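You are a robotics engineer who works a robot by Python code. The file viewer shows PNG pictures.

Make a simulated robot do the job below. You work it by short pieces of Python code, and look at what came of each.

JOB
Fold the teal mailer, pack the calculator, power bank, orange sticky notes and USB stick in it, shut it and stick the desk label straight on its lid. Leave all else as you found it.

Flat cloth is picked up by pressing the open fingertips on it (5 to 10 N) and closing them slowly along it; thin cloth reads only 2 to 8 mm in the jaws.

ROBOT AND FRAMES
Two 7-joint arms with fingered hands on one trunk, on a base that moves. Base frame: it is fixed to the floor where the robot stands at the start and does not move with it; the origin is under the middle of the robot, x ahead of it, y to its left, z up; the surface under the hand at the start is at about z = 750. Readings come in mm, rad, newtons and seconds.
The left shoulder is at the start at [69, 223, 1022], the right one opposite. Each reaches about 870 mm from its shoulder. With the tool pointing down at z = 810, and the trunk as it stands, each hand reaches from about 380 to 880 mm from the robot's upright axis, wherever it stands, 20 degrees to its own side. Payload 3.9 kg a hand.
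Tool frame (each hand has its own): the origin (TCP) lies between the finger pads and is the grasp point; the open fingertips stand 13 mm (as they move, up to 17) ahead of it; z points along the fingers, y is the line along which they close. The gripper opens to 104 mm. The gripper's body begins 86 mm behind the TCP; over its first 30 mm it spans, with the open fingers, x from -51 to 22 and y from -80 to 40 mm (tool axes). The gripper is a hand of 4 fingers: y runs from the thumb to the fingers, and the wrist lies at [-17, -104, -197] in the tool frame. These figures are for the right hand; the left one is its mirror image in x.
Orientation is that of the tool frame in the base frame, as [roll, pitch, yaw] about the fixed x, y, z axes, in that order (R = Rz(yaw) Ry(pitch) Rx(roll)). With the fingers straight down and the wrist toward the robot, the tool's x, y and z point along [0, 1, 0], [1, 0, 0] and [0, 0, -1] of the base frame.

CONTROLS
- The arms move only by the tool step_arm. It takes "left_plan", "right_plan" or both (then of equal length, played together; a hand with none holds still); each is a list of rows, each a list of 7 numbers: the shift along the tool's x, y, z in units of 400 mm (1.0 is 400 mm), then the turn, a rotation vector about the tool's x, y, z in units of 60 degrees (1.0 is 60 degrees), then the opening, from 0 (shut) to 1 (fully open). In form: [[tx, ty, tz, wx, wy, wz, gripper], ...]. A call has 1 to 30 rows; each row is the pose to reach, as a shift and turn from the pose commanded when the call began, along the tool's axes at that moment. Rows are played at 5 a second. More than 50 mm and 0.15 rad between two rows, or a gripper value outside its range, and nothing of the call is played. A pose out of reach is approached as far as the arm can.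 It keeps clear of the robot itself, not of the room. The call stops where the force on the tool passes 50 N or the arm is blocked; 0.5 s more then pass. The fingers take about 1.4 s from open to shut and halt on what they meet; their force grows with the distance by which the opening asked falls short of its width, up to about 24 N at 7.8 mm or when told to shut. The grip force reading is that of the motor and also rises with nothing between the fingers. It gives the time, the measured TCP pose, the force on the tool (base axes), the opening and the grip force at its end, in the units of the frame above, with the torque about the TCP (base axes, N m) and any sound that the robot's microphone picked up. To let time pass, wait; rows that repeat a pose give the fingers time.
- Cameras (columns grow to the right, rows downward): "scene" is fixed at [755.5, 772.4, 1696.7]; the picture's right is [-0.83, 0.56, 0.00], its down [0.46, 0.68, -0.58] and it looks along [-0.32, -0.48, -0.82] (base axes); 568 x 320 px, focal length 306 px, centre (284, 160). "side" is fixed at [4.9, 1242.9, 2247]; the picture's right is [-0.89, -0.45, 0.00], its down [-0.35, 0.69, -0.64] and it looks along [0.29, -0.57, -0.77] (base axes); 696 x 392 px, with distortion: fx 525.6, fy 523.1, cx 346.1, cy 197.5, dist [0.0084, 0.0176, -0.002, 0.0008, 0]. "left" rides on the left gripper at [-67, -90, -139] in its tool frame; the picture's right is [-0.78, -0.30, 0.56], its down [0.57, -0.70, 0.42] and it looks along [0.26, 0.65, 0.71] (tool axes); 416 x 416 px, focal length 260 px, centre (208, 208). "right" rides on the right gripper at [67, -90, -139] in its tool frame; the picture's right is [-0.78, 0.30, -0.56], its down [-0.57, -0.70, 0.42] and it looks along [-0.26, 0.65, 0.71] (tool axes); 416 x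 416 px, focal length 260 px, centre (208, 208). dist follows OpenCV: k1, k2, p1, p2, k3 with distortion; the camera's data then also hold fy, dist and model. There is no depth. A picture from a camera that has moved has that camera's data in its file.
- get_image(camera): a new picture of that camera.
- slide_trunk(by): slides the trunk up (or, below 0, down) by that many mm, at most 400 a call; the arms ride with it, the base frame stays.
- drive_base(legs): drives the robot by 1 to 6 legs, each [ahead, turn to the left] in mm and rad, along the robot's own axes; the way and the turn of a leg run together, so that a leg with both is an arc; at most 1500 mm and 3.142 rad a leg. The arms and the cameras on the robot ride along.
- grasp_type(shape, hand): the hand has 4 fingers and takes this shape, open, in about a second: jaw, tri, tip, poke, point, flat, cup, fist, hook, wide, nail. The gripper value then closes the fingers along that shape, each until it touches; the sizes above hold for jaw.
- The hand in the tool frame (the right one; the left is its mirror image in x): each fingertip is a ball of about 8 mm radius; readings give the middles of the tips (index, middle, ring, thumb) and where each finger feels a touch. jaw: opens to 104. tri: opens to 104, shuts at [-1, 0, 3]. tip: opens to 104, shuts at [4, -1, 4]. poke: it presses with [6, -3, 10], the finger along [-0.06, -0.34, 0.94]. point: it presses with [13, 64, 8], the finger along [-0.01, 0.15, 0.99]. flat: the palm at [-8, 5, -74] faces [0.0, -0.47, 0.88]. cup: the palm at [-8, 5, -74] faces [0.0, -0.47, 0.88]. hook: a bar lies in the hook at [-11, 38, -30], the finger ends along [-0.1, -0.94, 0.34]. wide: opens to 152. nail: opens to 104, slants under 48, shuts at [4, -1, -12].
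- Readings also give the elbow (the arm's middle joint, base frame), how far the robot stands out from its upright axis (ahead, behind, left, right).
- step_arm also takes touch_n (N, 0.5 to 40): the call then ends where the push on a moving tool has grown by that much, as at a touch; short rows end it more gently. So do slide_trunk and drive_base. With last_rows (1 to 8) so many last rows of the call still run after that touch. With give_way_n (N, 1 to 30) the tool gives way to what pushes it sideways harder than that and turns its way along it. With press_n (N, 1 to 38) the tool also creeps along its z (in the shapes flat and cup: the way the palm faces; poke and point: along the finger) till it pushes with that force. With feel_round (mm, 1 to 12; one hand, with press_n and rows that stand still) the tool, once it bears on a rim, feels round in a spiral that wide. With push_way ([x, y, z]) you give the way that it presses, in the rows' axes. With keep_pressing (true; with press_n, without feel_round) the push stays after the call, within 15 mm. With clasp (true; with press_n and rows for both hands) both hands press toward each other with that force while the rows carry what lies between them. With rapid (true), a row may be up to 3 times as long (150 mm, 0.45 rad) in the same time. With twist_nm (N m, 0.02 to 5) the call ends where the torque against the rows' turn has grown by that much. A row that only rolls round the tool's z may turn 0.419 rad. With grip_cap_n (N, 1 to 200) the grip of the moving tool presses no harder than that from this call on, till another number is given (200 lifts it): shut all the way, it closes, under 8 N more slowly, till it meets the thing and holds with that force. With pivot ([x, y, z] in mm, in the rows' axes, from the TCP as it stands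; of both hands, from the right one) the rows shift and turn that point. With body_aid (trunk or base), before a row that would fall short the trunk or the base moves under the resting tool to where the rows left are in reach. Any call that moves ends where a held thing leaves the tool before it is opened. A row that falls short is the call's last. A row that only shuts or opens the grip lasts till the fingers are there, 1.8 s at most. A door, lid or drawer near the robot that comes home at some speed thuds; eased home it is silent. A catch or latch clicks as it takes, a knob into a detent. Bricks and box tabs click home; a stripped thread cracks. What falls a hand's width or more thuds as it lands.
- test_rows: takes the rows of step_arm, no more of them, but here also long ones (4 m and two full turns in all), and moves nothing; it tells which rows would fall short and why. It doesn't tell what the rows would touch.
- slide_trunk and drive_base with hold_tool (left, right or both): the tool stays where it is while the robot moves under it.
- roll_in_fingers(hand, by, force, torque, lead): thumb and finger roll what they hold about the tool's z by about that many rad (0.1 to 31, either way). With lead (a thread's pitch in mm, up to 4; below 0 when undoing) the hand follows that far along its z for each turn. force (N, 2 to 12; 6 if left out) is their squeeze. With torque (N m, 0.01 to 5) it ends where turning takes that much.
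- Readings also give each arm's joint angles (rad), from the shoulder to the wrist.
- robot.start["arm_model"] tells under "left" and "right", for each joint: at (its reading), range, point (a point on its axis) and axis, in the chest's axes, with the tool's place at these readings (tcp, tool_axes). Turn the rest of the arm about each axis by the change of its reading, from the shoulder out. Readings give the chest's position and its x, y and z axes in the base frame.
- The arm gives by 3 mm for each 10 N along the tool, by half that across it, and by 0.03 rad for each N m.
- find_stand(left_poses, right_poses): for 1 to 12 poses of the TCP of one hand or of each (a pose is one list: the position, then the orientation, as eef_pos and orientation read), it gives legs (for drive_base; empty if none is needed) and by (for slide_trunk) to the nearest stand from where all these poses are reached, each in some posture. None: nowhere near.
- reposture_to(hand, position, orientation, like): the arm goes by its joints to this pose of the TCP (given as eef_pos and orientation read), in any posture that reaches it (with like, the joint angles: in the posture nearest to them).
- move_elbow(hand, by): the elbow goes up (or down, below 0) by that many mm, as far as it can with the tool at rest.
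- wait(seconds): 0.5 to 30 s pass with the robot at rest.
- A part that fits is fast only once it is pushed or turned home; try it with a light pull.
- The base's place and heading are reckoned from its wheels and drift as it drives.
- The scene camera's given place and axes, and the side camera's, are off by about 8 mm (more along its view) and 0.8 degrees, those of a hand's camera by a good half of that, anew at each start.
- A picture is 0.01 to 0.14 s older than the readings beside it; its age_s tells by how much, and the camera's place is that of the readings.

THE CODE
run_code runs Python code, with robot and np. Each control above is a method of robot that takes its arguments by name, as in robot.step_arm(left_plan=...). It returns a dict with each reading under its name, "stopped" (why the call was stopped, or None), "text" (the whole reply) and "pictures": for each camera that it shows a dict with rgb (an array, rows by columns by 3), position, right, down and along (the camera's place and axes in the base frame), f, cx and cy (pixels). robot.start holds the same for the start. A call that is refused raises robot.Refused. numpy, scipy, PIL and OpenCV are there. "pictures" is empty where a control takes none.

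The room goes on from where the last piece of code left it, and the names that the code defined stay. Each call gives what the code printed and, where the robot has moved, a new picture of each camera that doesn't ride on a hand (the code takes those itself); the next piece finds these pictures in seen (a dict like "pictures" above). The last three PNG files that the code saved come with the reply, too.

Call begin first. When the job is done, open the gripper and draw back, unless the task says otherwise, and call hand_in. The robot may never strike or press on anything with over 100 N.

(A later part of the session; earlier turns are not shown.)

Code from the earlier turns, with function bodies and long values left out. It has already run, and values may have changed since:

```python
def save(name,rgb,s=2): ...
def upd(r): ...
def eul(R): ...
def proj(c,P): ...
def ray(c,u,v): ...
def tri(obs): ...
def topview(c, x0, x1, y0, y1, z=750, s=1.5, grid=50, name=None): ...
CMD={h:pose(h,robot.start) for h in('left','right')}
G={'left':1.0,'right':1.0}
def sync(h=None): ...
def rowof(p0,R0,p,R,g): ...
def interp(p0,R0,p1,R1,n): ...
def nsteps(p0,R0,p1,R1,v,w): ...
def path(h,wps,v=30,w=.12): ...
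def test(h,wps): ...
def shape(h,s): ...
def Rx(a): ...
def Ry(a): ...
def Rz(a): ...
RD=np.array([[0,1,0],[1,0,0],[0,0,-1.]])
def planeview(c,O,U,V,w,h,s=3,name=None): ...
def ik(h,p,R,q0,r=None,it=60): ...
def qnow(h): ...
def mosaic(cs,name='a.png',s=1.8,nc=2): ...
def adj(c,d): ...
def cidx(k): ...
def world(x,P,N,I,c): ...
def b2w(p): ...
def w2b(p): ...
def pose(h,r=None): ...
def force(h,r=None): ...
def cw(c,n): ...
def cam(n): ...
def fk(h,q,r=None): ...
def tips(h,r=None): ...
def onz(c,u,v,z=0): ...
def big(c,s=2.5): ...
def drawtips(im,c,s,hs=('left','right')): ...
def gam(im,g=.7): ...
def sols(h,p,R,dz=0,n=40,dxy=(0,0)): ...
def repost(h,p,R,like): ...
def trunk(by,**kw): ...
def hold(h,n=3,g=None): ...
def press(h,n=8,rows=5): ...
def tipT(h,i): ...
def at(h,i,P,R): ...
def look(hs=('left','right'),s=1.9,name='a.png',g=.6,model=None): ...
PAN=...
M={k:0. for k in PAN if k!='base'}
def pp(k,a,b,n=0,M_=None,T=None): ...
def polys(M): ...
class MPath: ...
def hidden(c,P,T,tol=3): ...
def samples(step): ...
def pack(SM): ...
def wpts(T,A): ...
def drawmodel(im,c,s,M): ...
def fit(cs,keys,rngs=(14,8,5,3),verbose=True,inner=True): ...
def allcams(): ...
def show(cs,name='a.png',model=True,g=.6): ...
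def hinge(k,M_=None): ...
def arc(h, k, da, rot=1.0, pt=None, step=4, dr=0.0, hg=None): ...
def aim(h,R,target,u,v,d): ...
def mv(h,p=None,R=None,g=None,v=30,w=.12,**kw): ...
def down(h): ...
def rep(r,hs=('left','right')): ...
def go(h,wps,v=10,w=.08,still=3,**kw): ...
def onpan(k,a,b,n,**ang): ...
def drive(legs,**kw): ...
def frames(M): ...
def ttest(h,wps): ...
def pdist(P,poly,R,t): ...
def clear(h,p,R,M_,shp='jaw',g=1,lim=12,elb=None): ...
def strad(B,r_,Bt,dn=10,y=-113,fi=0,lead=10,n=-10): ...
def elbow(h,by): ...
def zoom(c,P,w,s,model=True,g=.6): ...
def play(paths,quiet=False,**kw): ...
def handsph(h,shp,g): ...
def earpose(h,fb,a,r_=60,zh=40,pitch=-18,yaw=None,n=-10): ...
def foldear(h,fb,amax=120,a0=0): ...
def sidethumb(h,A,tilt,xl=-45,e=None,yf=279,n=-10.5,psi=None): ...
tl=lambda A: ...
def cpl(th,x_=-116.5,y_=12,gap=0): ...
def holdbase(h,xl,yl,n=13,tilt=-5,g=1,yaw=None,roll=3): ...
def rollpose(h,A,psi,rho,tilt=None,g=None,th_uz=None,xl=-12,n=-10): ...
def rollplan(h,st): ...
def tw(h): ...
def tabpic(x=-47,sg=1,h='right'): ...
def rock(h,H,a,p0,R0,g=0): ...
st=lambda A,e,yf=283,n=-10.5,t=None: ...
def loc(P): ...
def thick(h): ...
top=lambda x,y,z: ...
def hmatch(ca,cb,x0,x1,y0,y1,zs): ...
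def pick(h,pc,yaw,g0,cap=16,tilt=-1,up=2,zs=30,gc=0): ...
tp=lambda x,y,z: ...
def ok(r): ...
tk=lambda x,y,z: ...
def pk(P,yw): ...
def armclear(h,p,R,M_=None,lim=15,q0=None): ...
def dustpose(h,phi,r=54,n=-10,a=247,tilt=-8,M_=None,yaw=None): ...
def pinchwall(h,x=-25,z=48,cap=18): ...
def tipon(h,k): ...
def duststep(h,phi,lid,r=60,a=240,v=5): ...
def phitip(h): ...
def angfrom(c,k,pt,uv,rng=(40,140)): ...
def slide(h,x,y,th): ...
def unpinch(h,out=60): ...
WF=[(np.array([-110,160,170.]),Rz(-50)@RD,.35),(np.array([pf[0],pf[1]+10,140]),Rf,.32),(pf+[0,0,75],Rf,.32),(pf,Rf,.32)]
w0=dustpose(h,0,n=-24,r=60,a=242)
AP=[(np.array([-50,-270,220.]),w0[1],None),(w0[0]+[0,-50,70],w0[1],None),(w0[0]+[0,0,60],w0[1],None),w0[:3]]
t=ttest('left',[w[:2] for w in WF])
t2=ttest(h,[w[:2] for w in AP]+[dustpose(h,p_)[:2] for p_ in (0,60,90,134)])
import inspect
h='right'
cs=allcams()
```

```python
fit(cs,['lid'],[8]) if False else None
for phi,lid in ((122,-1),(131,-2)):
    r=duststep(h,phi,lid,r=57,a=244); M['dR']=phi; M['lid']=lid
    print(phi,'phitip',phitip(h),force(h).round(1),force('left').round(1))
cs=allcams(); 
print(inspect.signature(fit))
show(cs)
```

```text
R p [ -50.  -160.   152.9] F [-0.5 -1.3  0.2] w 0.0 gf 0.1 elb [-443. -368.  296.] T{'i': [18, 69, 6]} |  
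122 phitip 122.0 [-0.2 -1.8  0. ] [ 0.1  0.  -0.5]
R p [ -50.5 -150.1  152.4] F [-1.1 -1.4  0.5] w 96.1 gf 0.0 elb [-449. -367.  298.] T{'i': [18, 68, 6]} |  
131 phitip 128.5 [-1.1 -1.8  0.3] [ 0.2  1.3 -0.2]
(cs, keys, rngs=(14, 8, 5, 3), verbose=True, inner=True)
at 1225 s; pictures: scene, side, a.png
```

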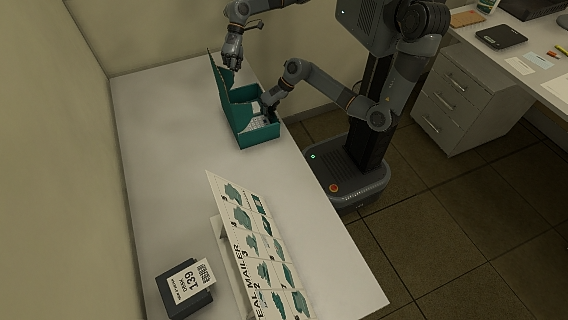

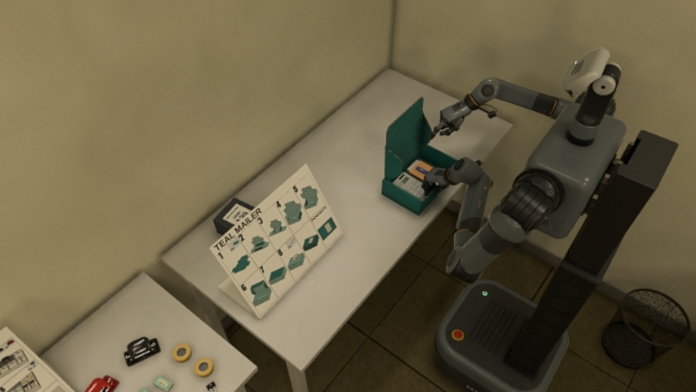

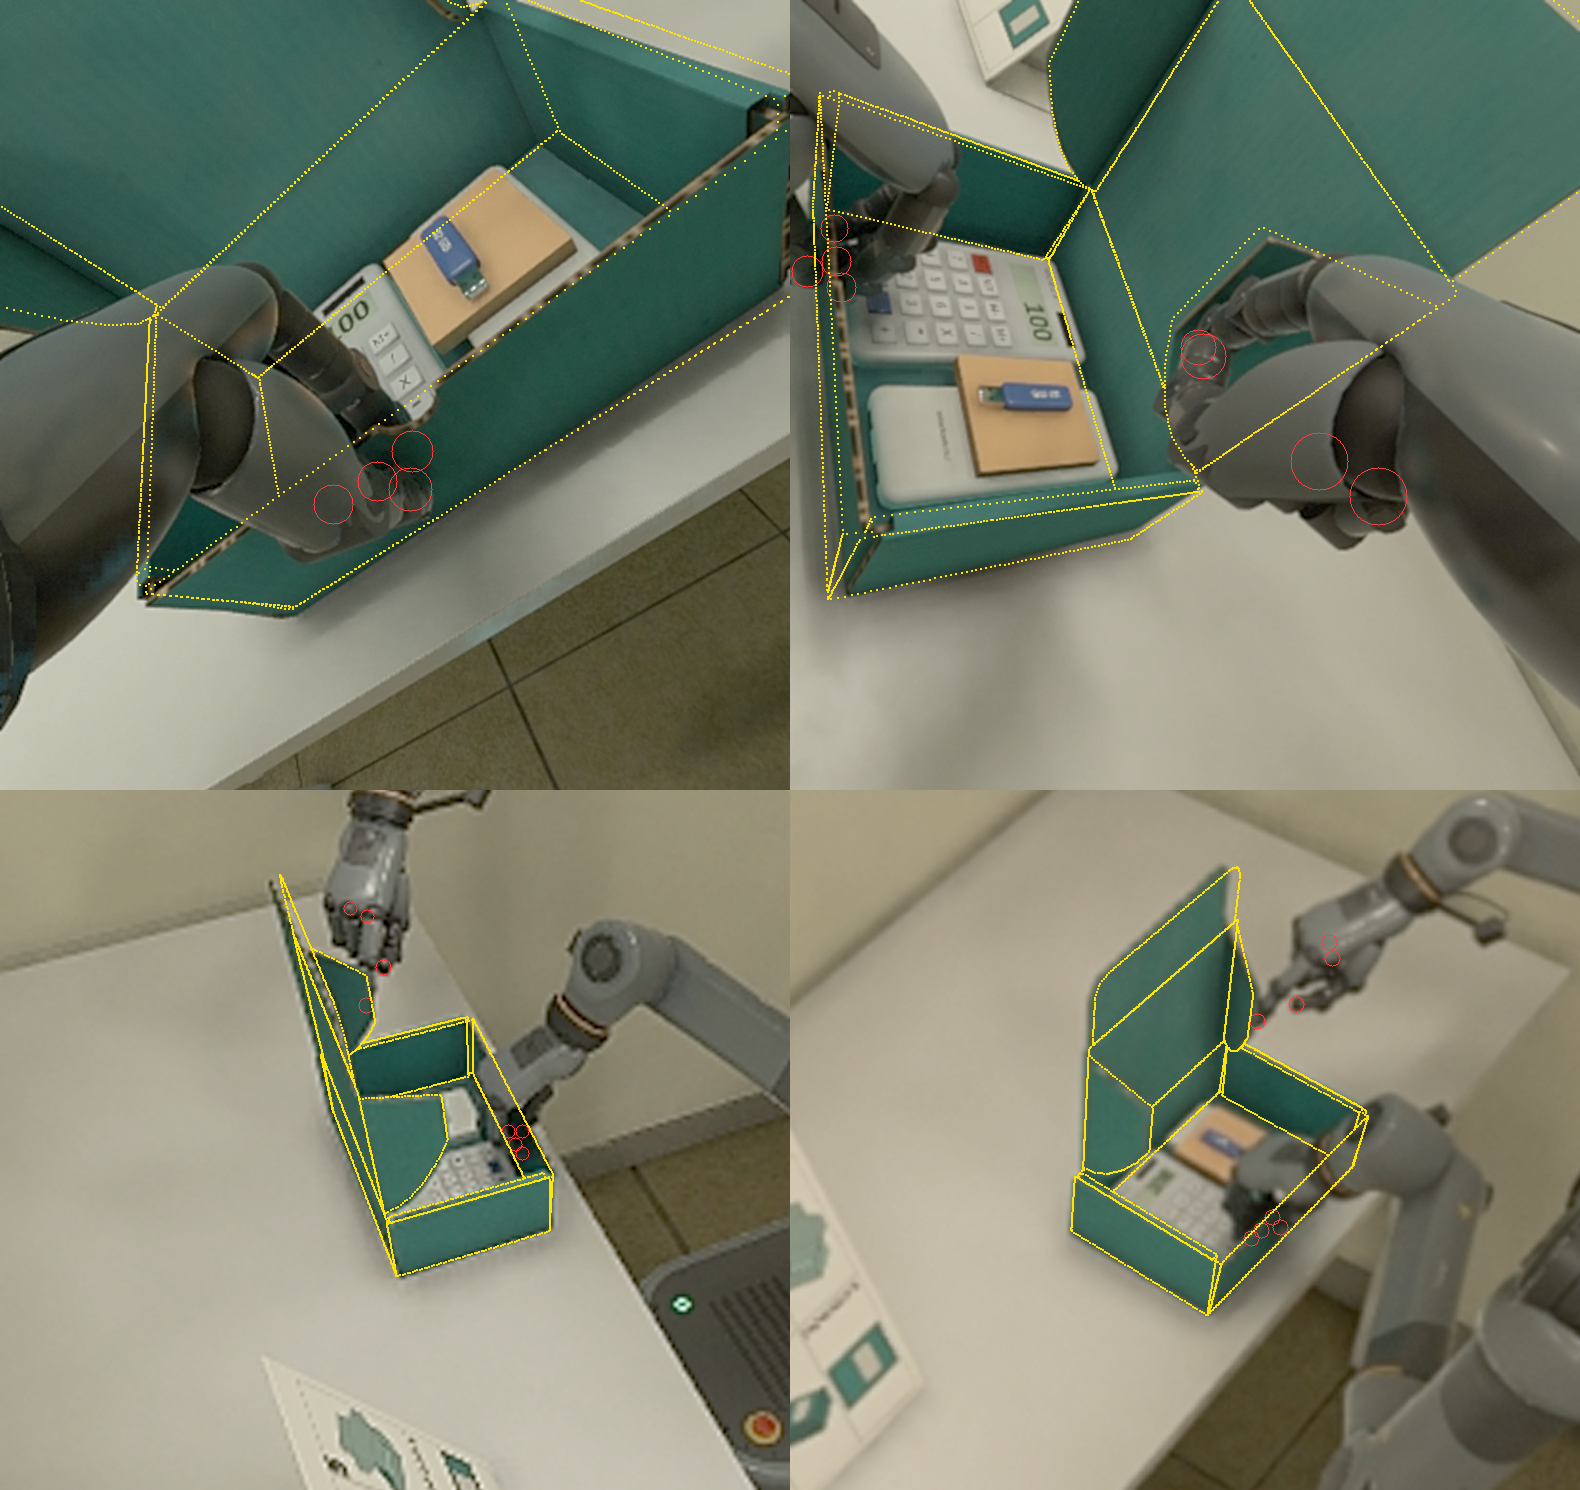

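```python
for phi,lid in ((120,-1),(103,0),(92,0),(78,0)):
    r=duststep(h,phi,lid,r=57,a=244); M['lid']=lid
    print(phi,force(h).round(1),tw(h)[0])
M['dR']=91
cs=allcams(); fit(cs,['lid','x','y','th'],(8,5,3)); show(cs)
```

```text
R p [ -49.5 -162.2  152.7] F [-0.2 -1.1  0.2] w 96.1 gf 0.0 elb [-443. -371.  296.] T{'i': [19, 70, 6]} |  
120 [-0.2 -1.3  0.2] [26.4, -86.0, 157.2]
R p [ -45.8 -183.5  150.9] F [-0.  -0.8 -0.2] w 96.1 gf 0.1 elb [-425. -370.  303.] T{'i': [18, 70, 6]} |  
103 [ 0.2 -1.2 -0.4] [20.3, -104.9, 154.9]
R p [ -38.1 -195.7  152.6] F [ 0.5 -0.3  0.1] w 96.1 gf 0.0 elb [-406. -366.  304.] T{'i': [18, 68, 6]} |  
92 [-0.5 -0.5  1.3] [20.6, -117.6, 156.8]
R p [ -27.8 -208.7  151.8] F [ 0.3 -0.5  0.5] w 96.1 gf 0.0 elb [-381. -361.  313.]  |  
Traceback (most recent call last):
  File "code159", line 3, in <module>
    print(phi,force(h).round(1),tw(h)[0])
                                ~~~~~^^^
IndexError: list index out of range
at 1231 s; pictures: scene, side
```

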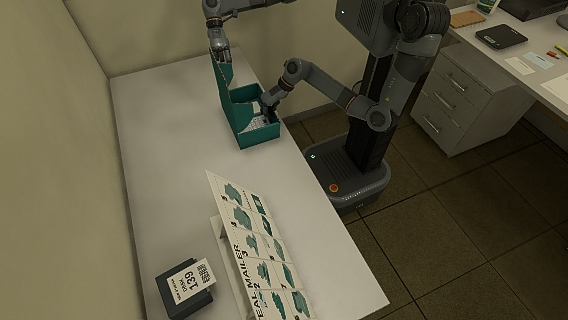

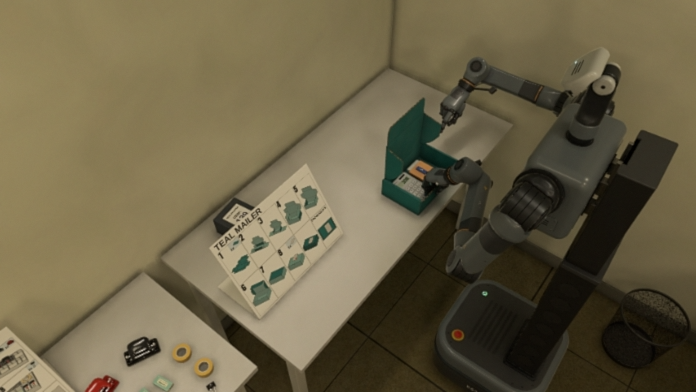

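```python
M['dR']=88
cs=allcams(); fit(cs,['lid','x','y','th'],(8,5,3)); show(cs)
print(M)
```

```text
lid=-1.6±0.1 x=-42.7±0.2 y=-4.8±0.2 th=-1.4±0.1 n [30, 126, 302, 240] med 0.32
{'F': 86.57399206073738, 'B': 90.83534097147866, 'lid': -1.6269672388076708, 'tuck': 0.0, 'eFL': 90, 'eBL': 90, 'oL': 90, 'sL': 85, 'iL': 95, 'dL': np.float64(92.5), 'eFR': 90, 'eBR': 90, 'oR': 90, 'sR': 90, 'iR': 90, 'dR': 88, 'x': -42.73077419166143, 'y': -4.844007286270305, 'th': -1.3851731242820104, 'pb': 0}
at 1231 s; pictures: a.png
```

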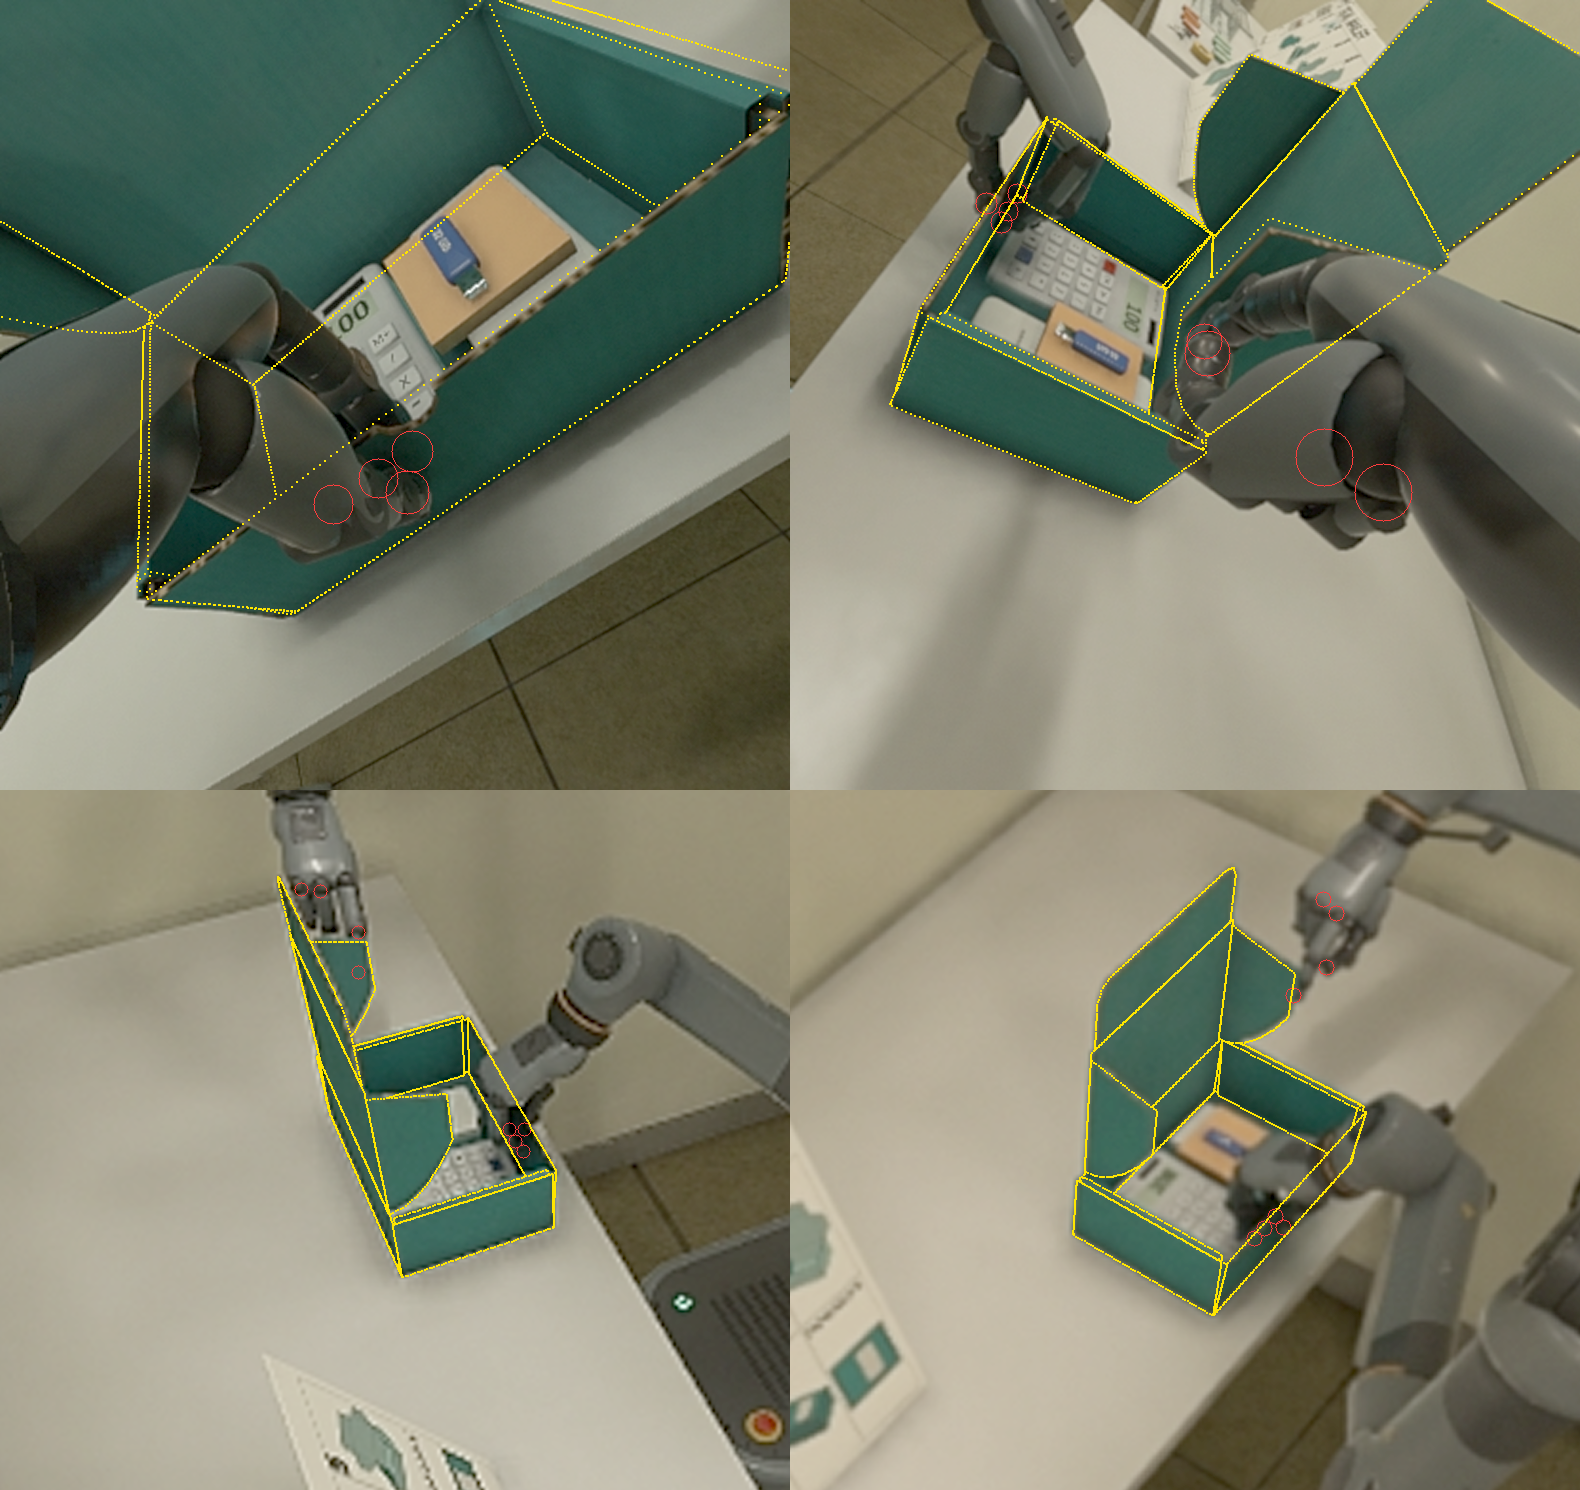

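```python
print(angfrom(cs[1],'dR',(291,-186.3),(478/1.9,232/1.9)))
print(angfrom(cs[1],'dL',(291,186.3),((1251-790)/1.9,56/1.9)))
print(loc(tips('right')[0]))
save('b.png',gam(cs[1]['rgb']) if False else cs[1]['rgb'],3)
```

```text
(np.float64(80.5), np.float64(2.5))
(np.float64(97.0), np.float64(0.3))
[  19.35 -140.02  160.91]
at 1231 s; pictures: b.png
```

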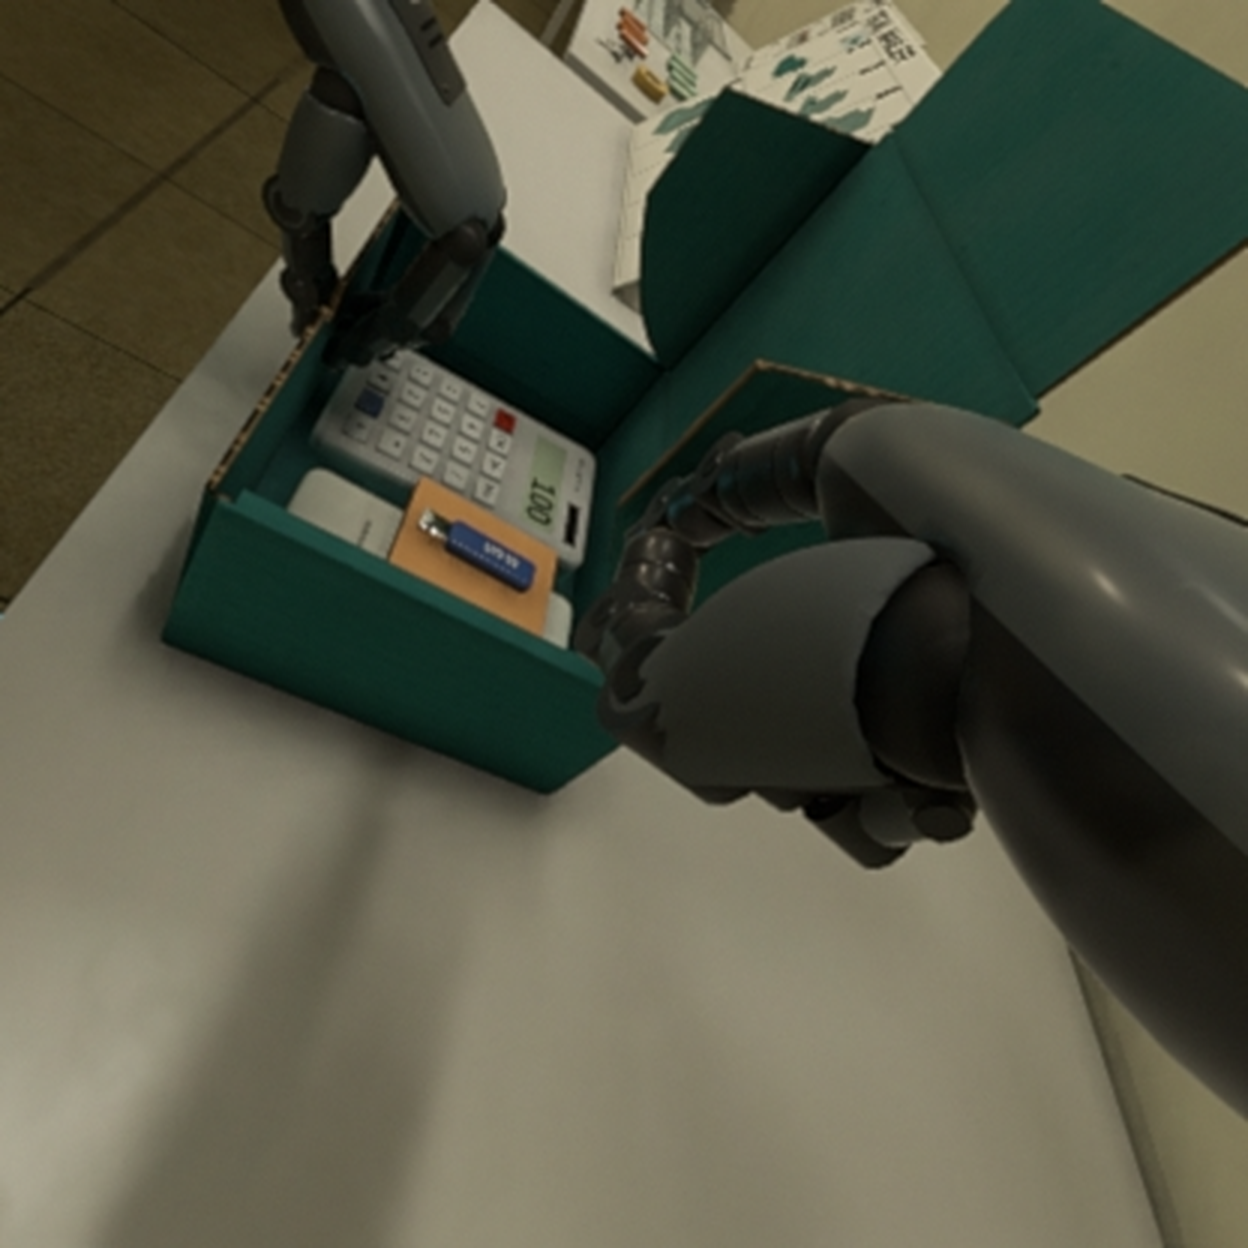

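```python
M.update(x=-44.0,y=-6.3,th=-2.6,lid=-1)
for phi,lid in ((95,0),(110,0),(124,-1),(134,-2),(139,-3)):
    print(clear(h,*dustpose(h,phi,r=57,a=244,M_={**M,'lid':lid})[:2],{**M,'lid':lid,'dR':phi},'point',lim=6))
    r=duststep(h,phi,lid,r=57,a=244); M['dR']=phi; M['lid']=lid
    print(phi,'phitip',phitip(h),force(h).round(1))
for phi,lid in ((122,-1),(103,0),(95,0),(90,0),(85,0),(76,0)):
    r=duststep(h,phi,lid,r=57,a=244); M['lid']=lid;M['dR']=phi
    print(phi,phitip(h),force(h).round(1),tw(h))
M['dR']=90
cs=allcams(); show(cs)
```

```text
dR:itip=-0 dR:idip=6
R p [ -37.6 -191.9  151.7] F [-0.  -0.5 -0. ] w 96.1 gf 0.0 elb [-404. -369.  307.] T{'i': [17, 67, 6]} |  
95 phitip 93.0 [0.7 0.  0. ]
dR:itip=-0
R p [ -46.2 -173.1  151.7] F [ 0.1 -0.6  0.2] w 0.0 gf 0.0 elb [-430. -370.  301.] T{'i': [18, 70, 7]} |  
110 phitip 109.0 [-0.7 -0.8  0.3]
dR:itip=-0
R p [ -47.9 -158.2  152.9] F [-0.3 -0.9  0.3] w 0.0 gf 0.0 elb [-439. -368.  297.] T{'i': [18, 68, 5]} |  
124 phitip 123.0 [-0.  -1.1  0.3]
dR:itip=-0
R p [ -48.  -144.5  152.8] F [-0.3 -1.2 -0.2] w 95.9 gf 0.0 elb [-446. -368.  295.] T{'i': [18, 70, 6]} |  
134 phitip 133.0 [-1.3 -0.6 -0.1]
dR:itip=-0
R p [ -44.6 -140.2  154.2] F [-0.5 -1.7 -0. ] w 95.9 gf 0.1 elb [-443. -368.  296.] T{'i': [18, 69, 6]} |  
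139 phitip 139.0 [-0.6 -2.5  0. ]
R p [ -46.3 -160.7  152.3] F [ 0.  -0.7  0.3] w 95.9 gf 0.0 elb [-438. -370.  298.] T{'i': [18, 69, 6]} |  
122 121.5 [ 0.4 -1.  -0.2] [[27.8, -86.6, 156.5], None, None, None]
R p [ -42.7 -183.2  150. ] F [ 0.2 -0.7 -0.1] w 0.1 gf 0.0 elb [-414. -371.  303.] T{'i': [18, 69, 6]} |  
103 100.5 [-0.4 -0.6  0.3] [[18.7, -105.6, 153.8], None, None, None]
R p [ -37.1 -192.1  152.3] F [ 0.   0.1 -0.5] w 0.1 gf 0.1 elb [-407. -367.  305.]  |  
95 93.0 [-0.4  0.  -0.2] []
R p [ -33.1 -196.6  152.2] F [-0.1  0.2 -0.2] w 0.1 gf 0.1 elb [-397. -364.  307.]  |  
90 89.0 [ 0.5 -0.3 -0.3] []
R p [ -28.3 -203.   152.3] F [-0.3  0.1  0.2] w 0.1 gf 0.1 elb [-386. -366.  310.]  |  
85 82.5 [ 0.3 -0.5 -0.2] []
R p [ -22.4 -210.4  151.5] F [ 0.5 -0.2  0.7] w 0.1 gf 0.1 elb [-372. -364.  316.]  |  
76 75.5 [-0.3  0.4 -0.8] []
at 1244 s; pictures: scene, side, a.png
```

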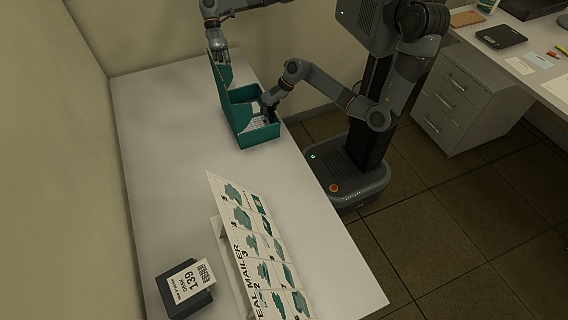

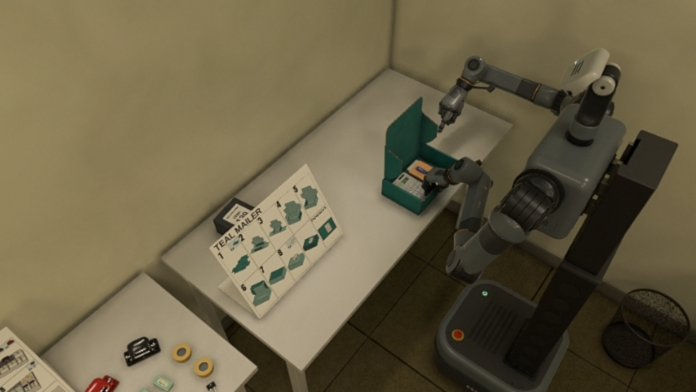

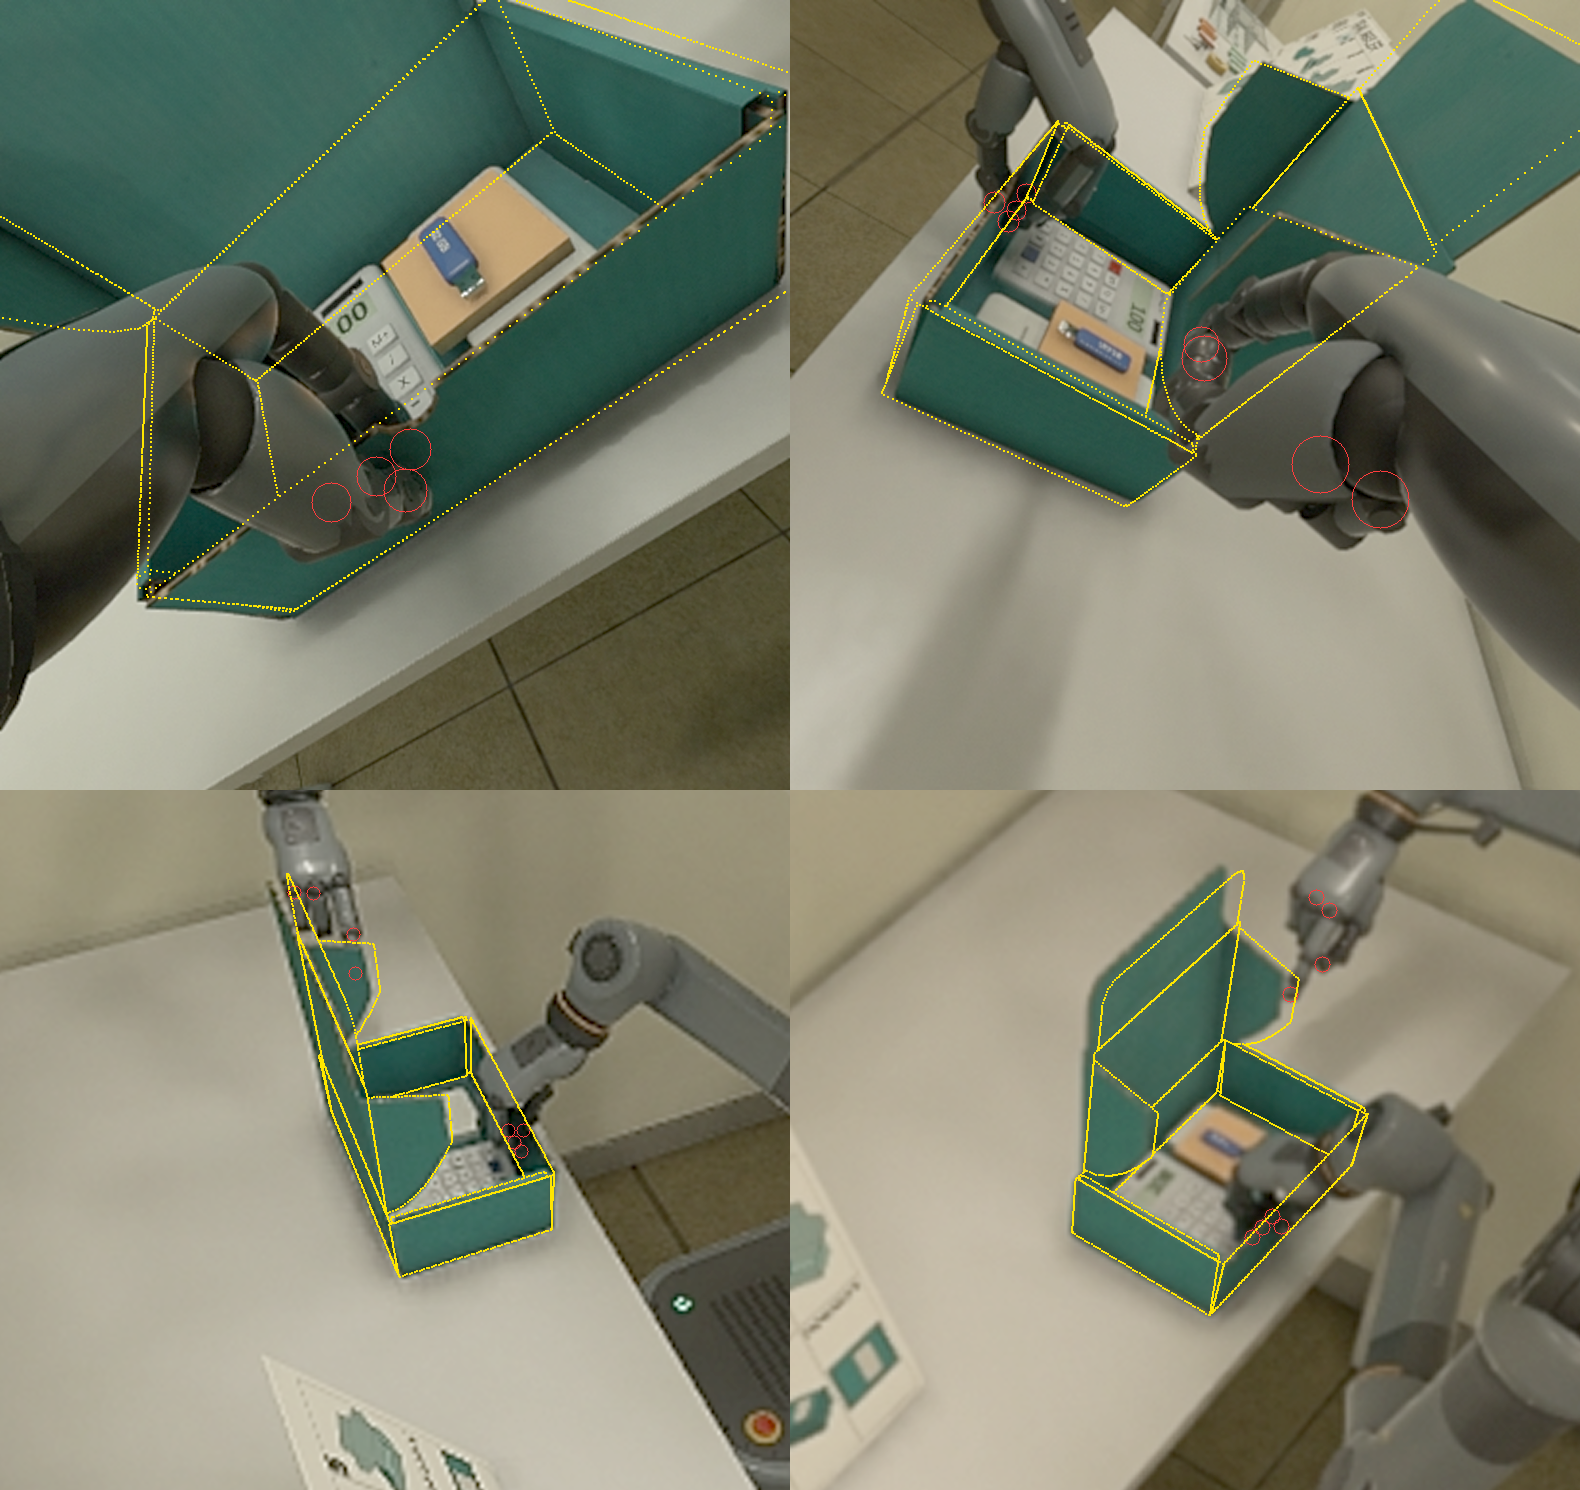

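```python
p,R=CMD[h]
R2=Rz(55)@Ry(-20)@RD
W_=[(p+[-25,-35,25],R,G[h]),(np.array([-120,-250,215.]),R2,G[h])]
t=ttest(h,[w[:2] for w in W_]);print(t); assert t.startswith('every')
for w in W_: print(clear(h,w[0],w[1],M,'point'))
ok(go(h,W_,v=14))
cs=allcams(); fit(cs,['lid','x','y','th','tuck'],(12,8,5,3)); show(cs)
```

```text
every row is in reach


R p [-119.8 -250.2  214.6] F [-0.2  0.   0.4] w 0.1 gf 0.0 elb [-537. -377.  308.]  |  
lid=-3.4±0.2 x=-41.9±0.2 y=-3.6±0.2 th=-0.8±0.1 tuck=0.3±0.5 n [17, 131, 297, 237] med 0.39
at 1247 s; pictures: scene, side, a.png
```

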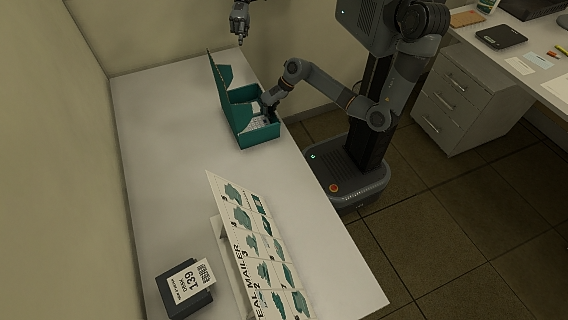

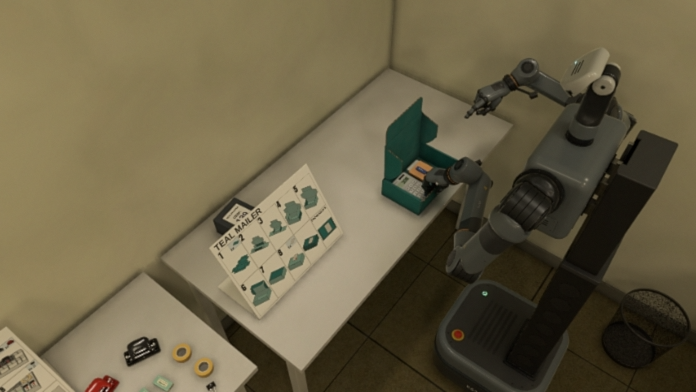

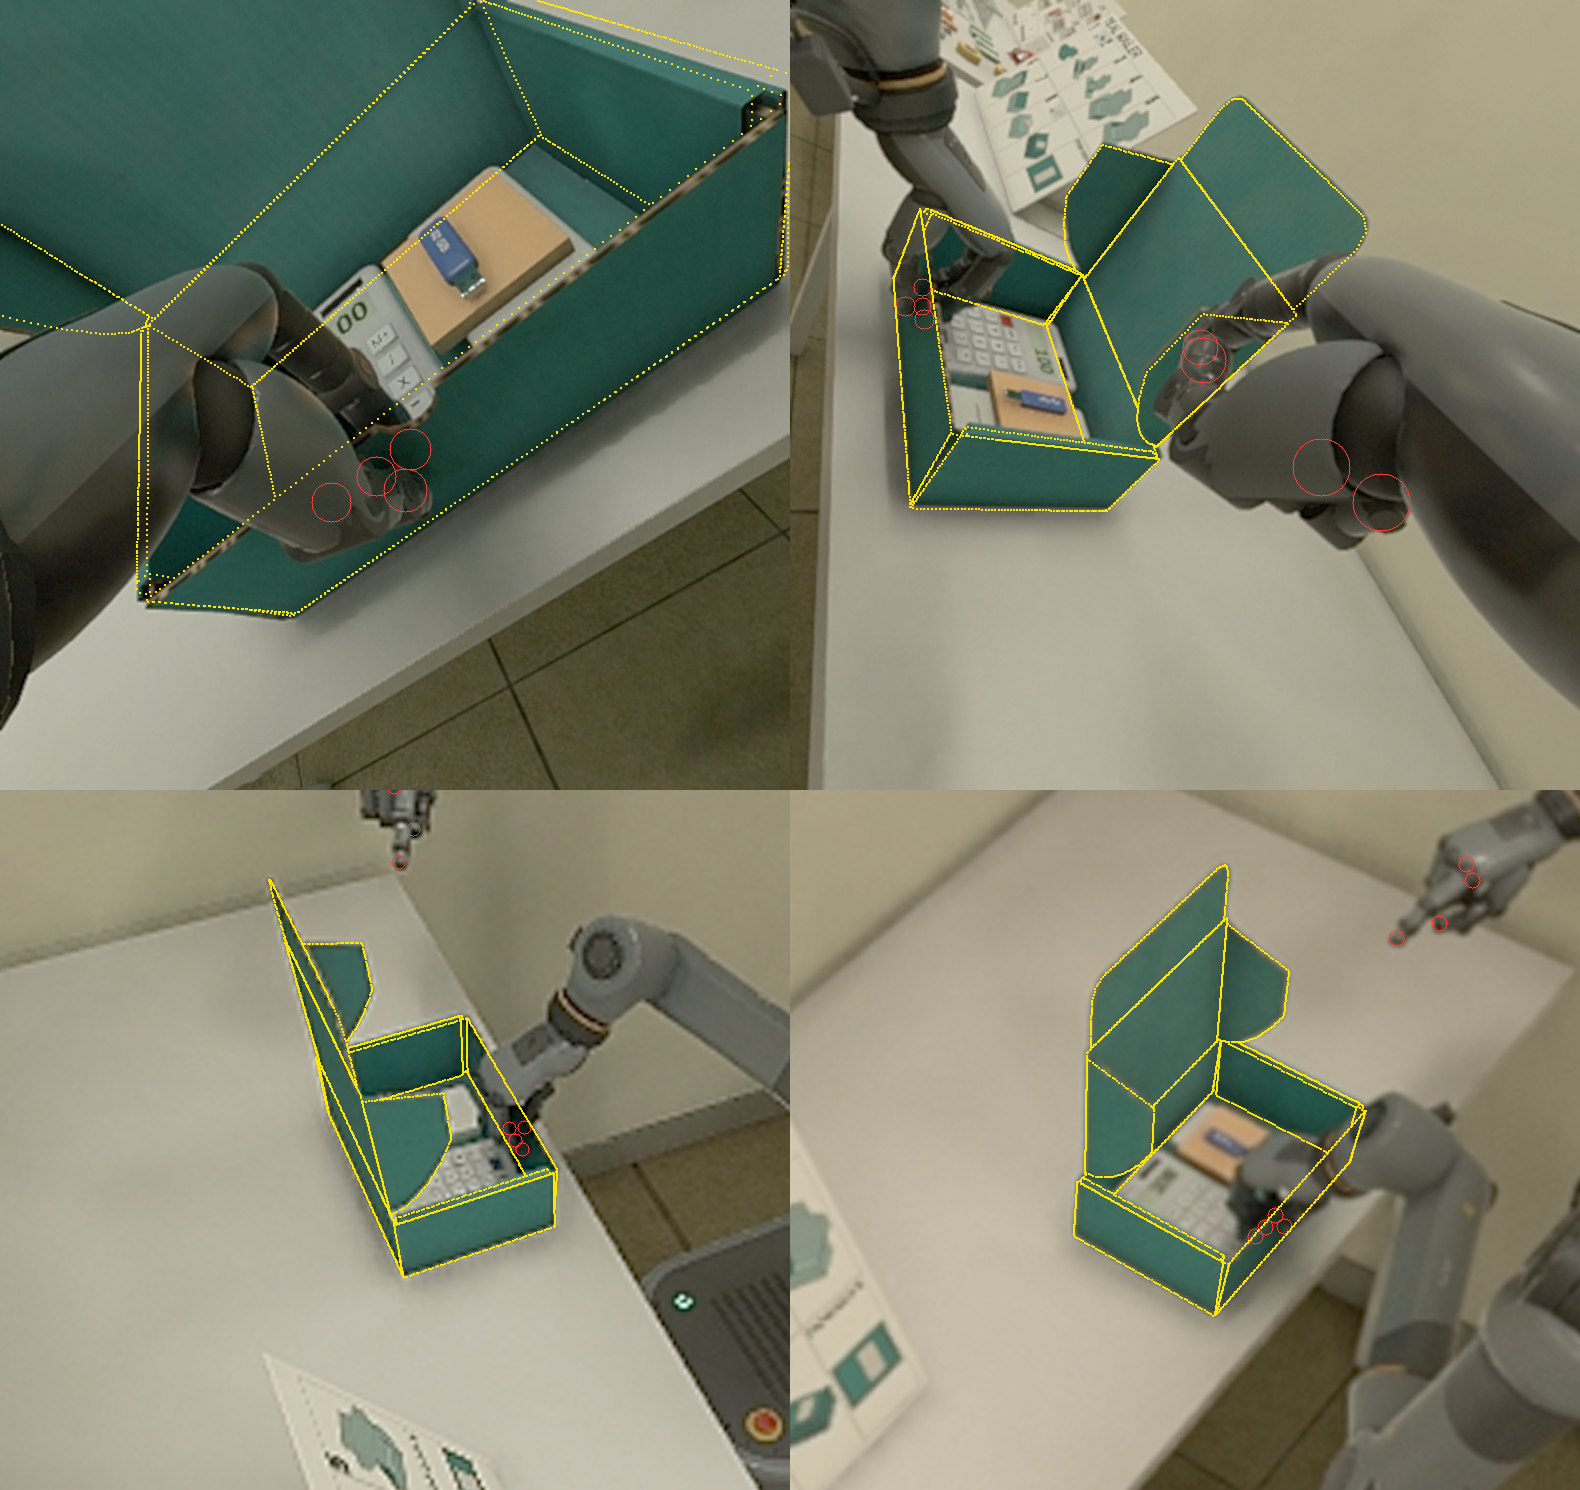

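```python
M['dR']=92
play({'left':hold('left',4,g=.35)},grip_cap_n=200,quiet=True);sync('left');p,R=CMD['left']
W_=[(p+[0,0,75],R,.35),(p+[-40,20,120],R,.35)]
t=ttest('left',[w[:2] for w in W_]);print(t); assert t.startswith('every')
for w in W_: print(clear('left',w[0],w[1],M,'jaw',.35))
ok(go('left',W_,v=14))
cs=allcams(); fit(cs,['lid','x','y','th','F'],(8,5,3)); show(cs)
print(qnow('left').round(2),qnow('right').round(2))
```

```text
every row is in reach


L p [-166.9   43.5  169.2] F [-0.3  0.4  0.3] w 35.5 gf 0.1 elb [-400.  348.  213.]  |  
lid=-3.3±0.1 x=-41.6±0.2 y=-3.5±0.1 th=-0.9±0.1 F=85.6±0.3 n [93, 153, 311, 236] med 0.5
[ 0.24  0.29 -1.12  2.2  -0.25 -1.75  1.08] [-0.35  0.84  0.32  1.82 -1.33  1.19  1.93]
at 1252 s; pictures: scene, side, a.png
```

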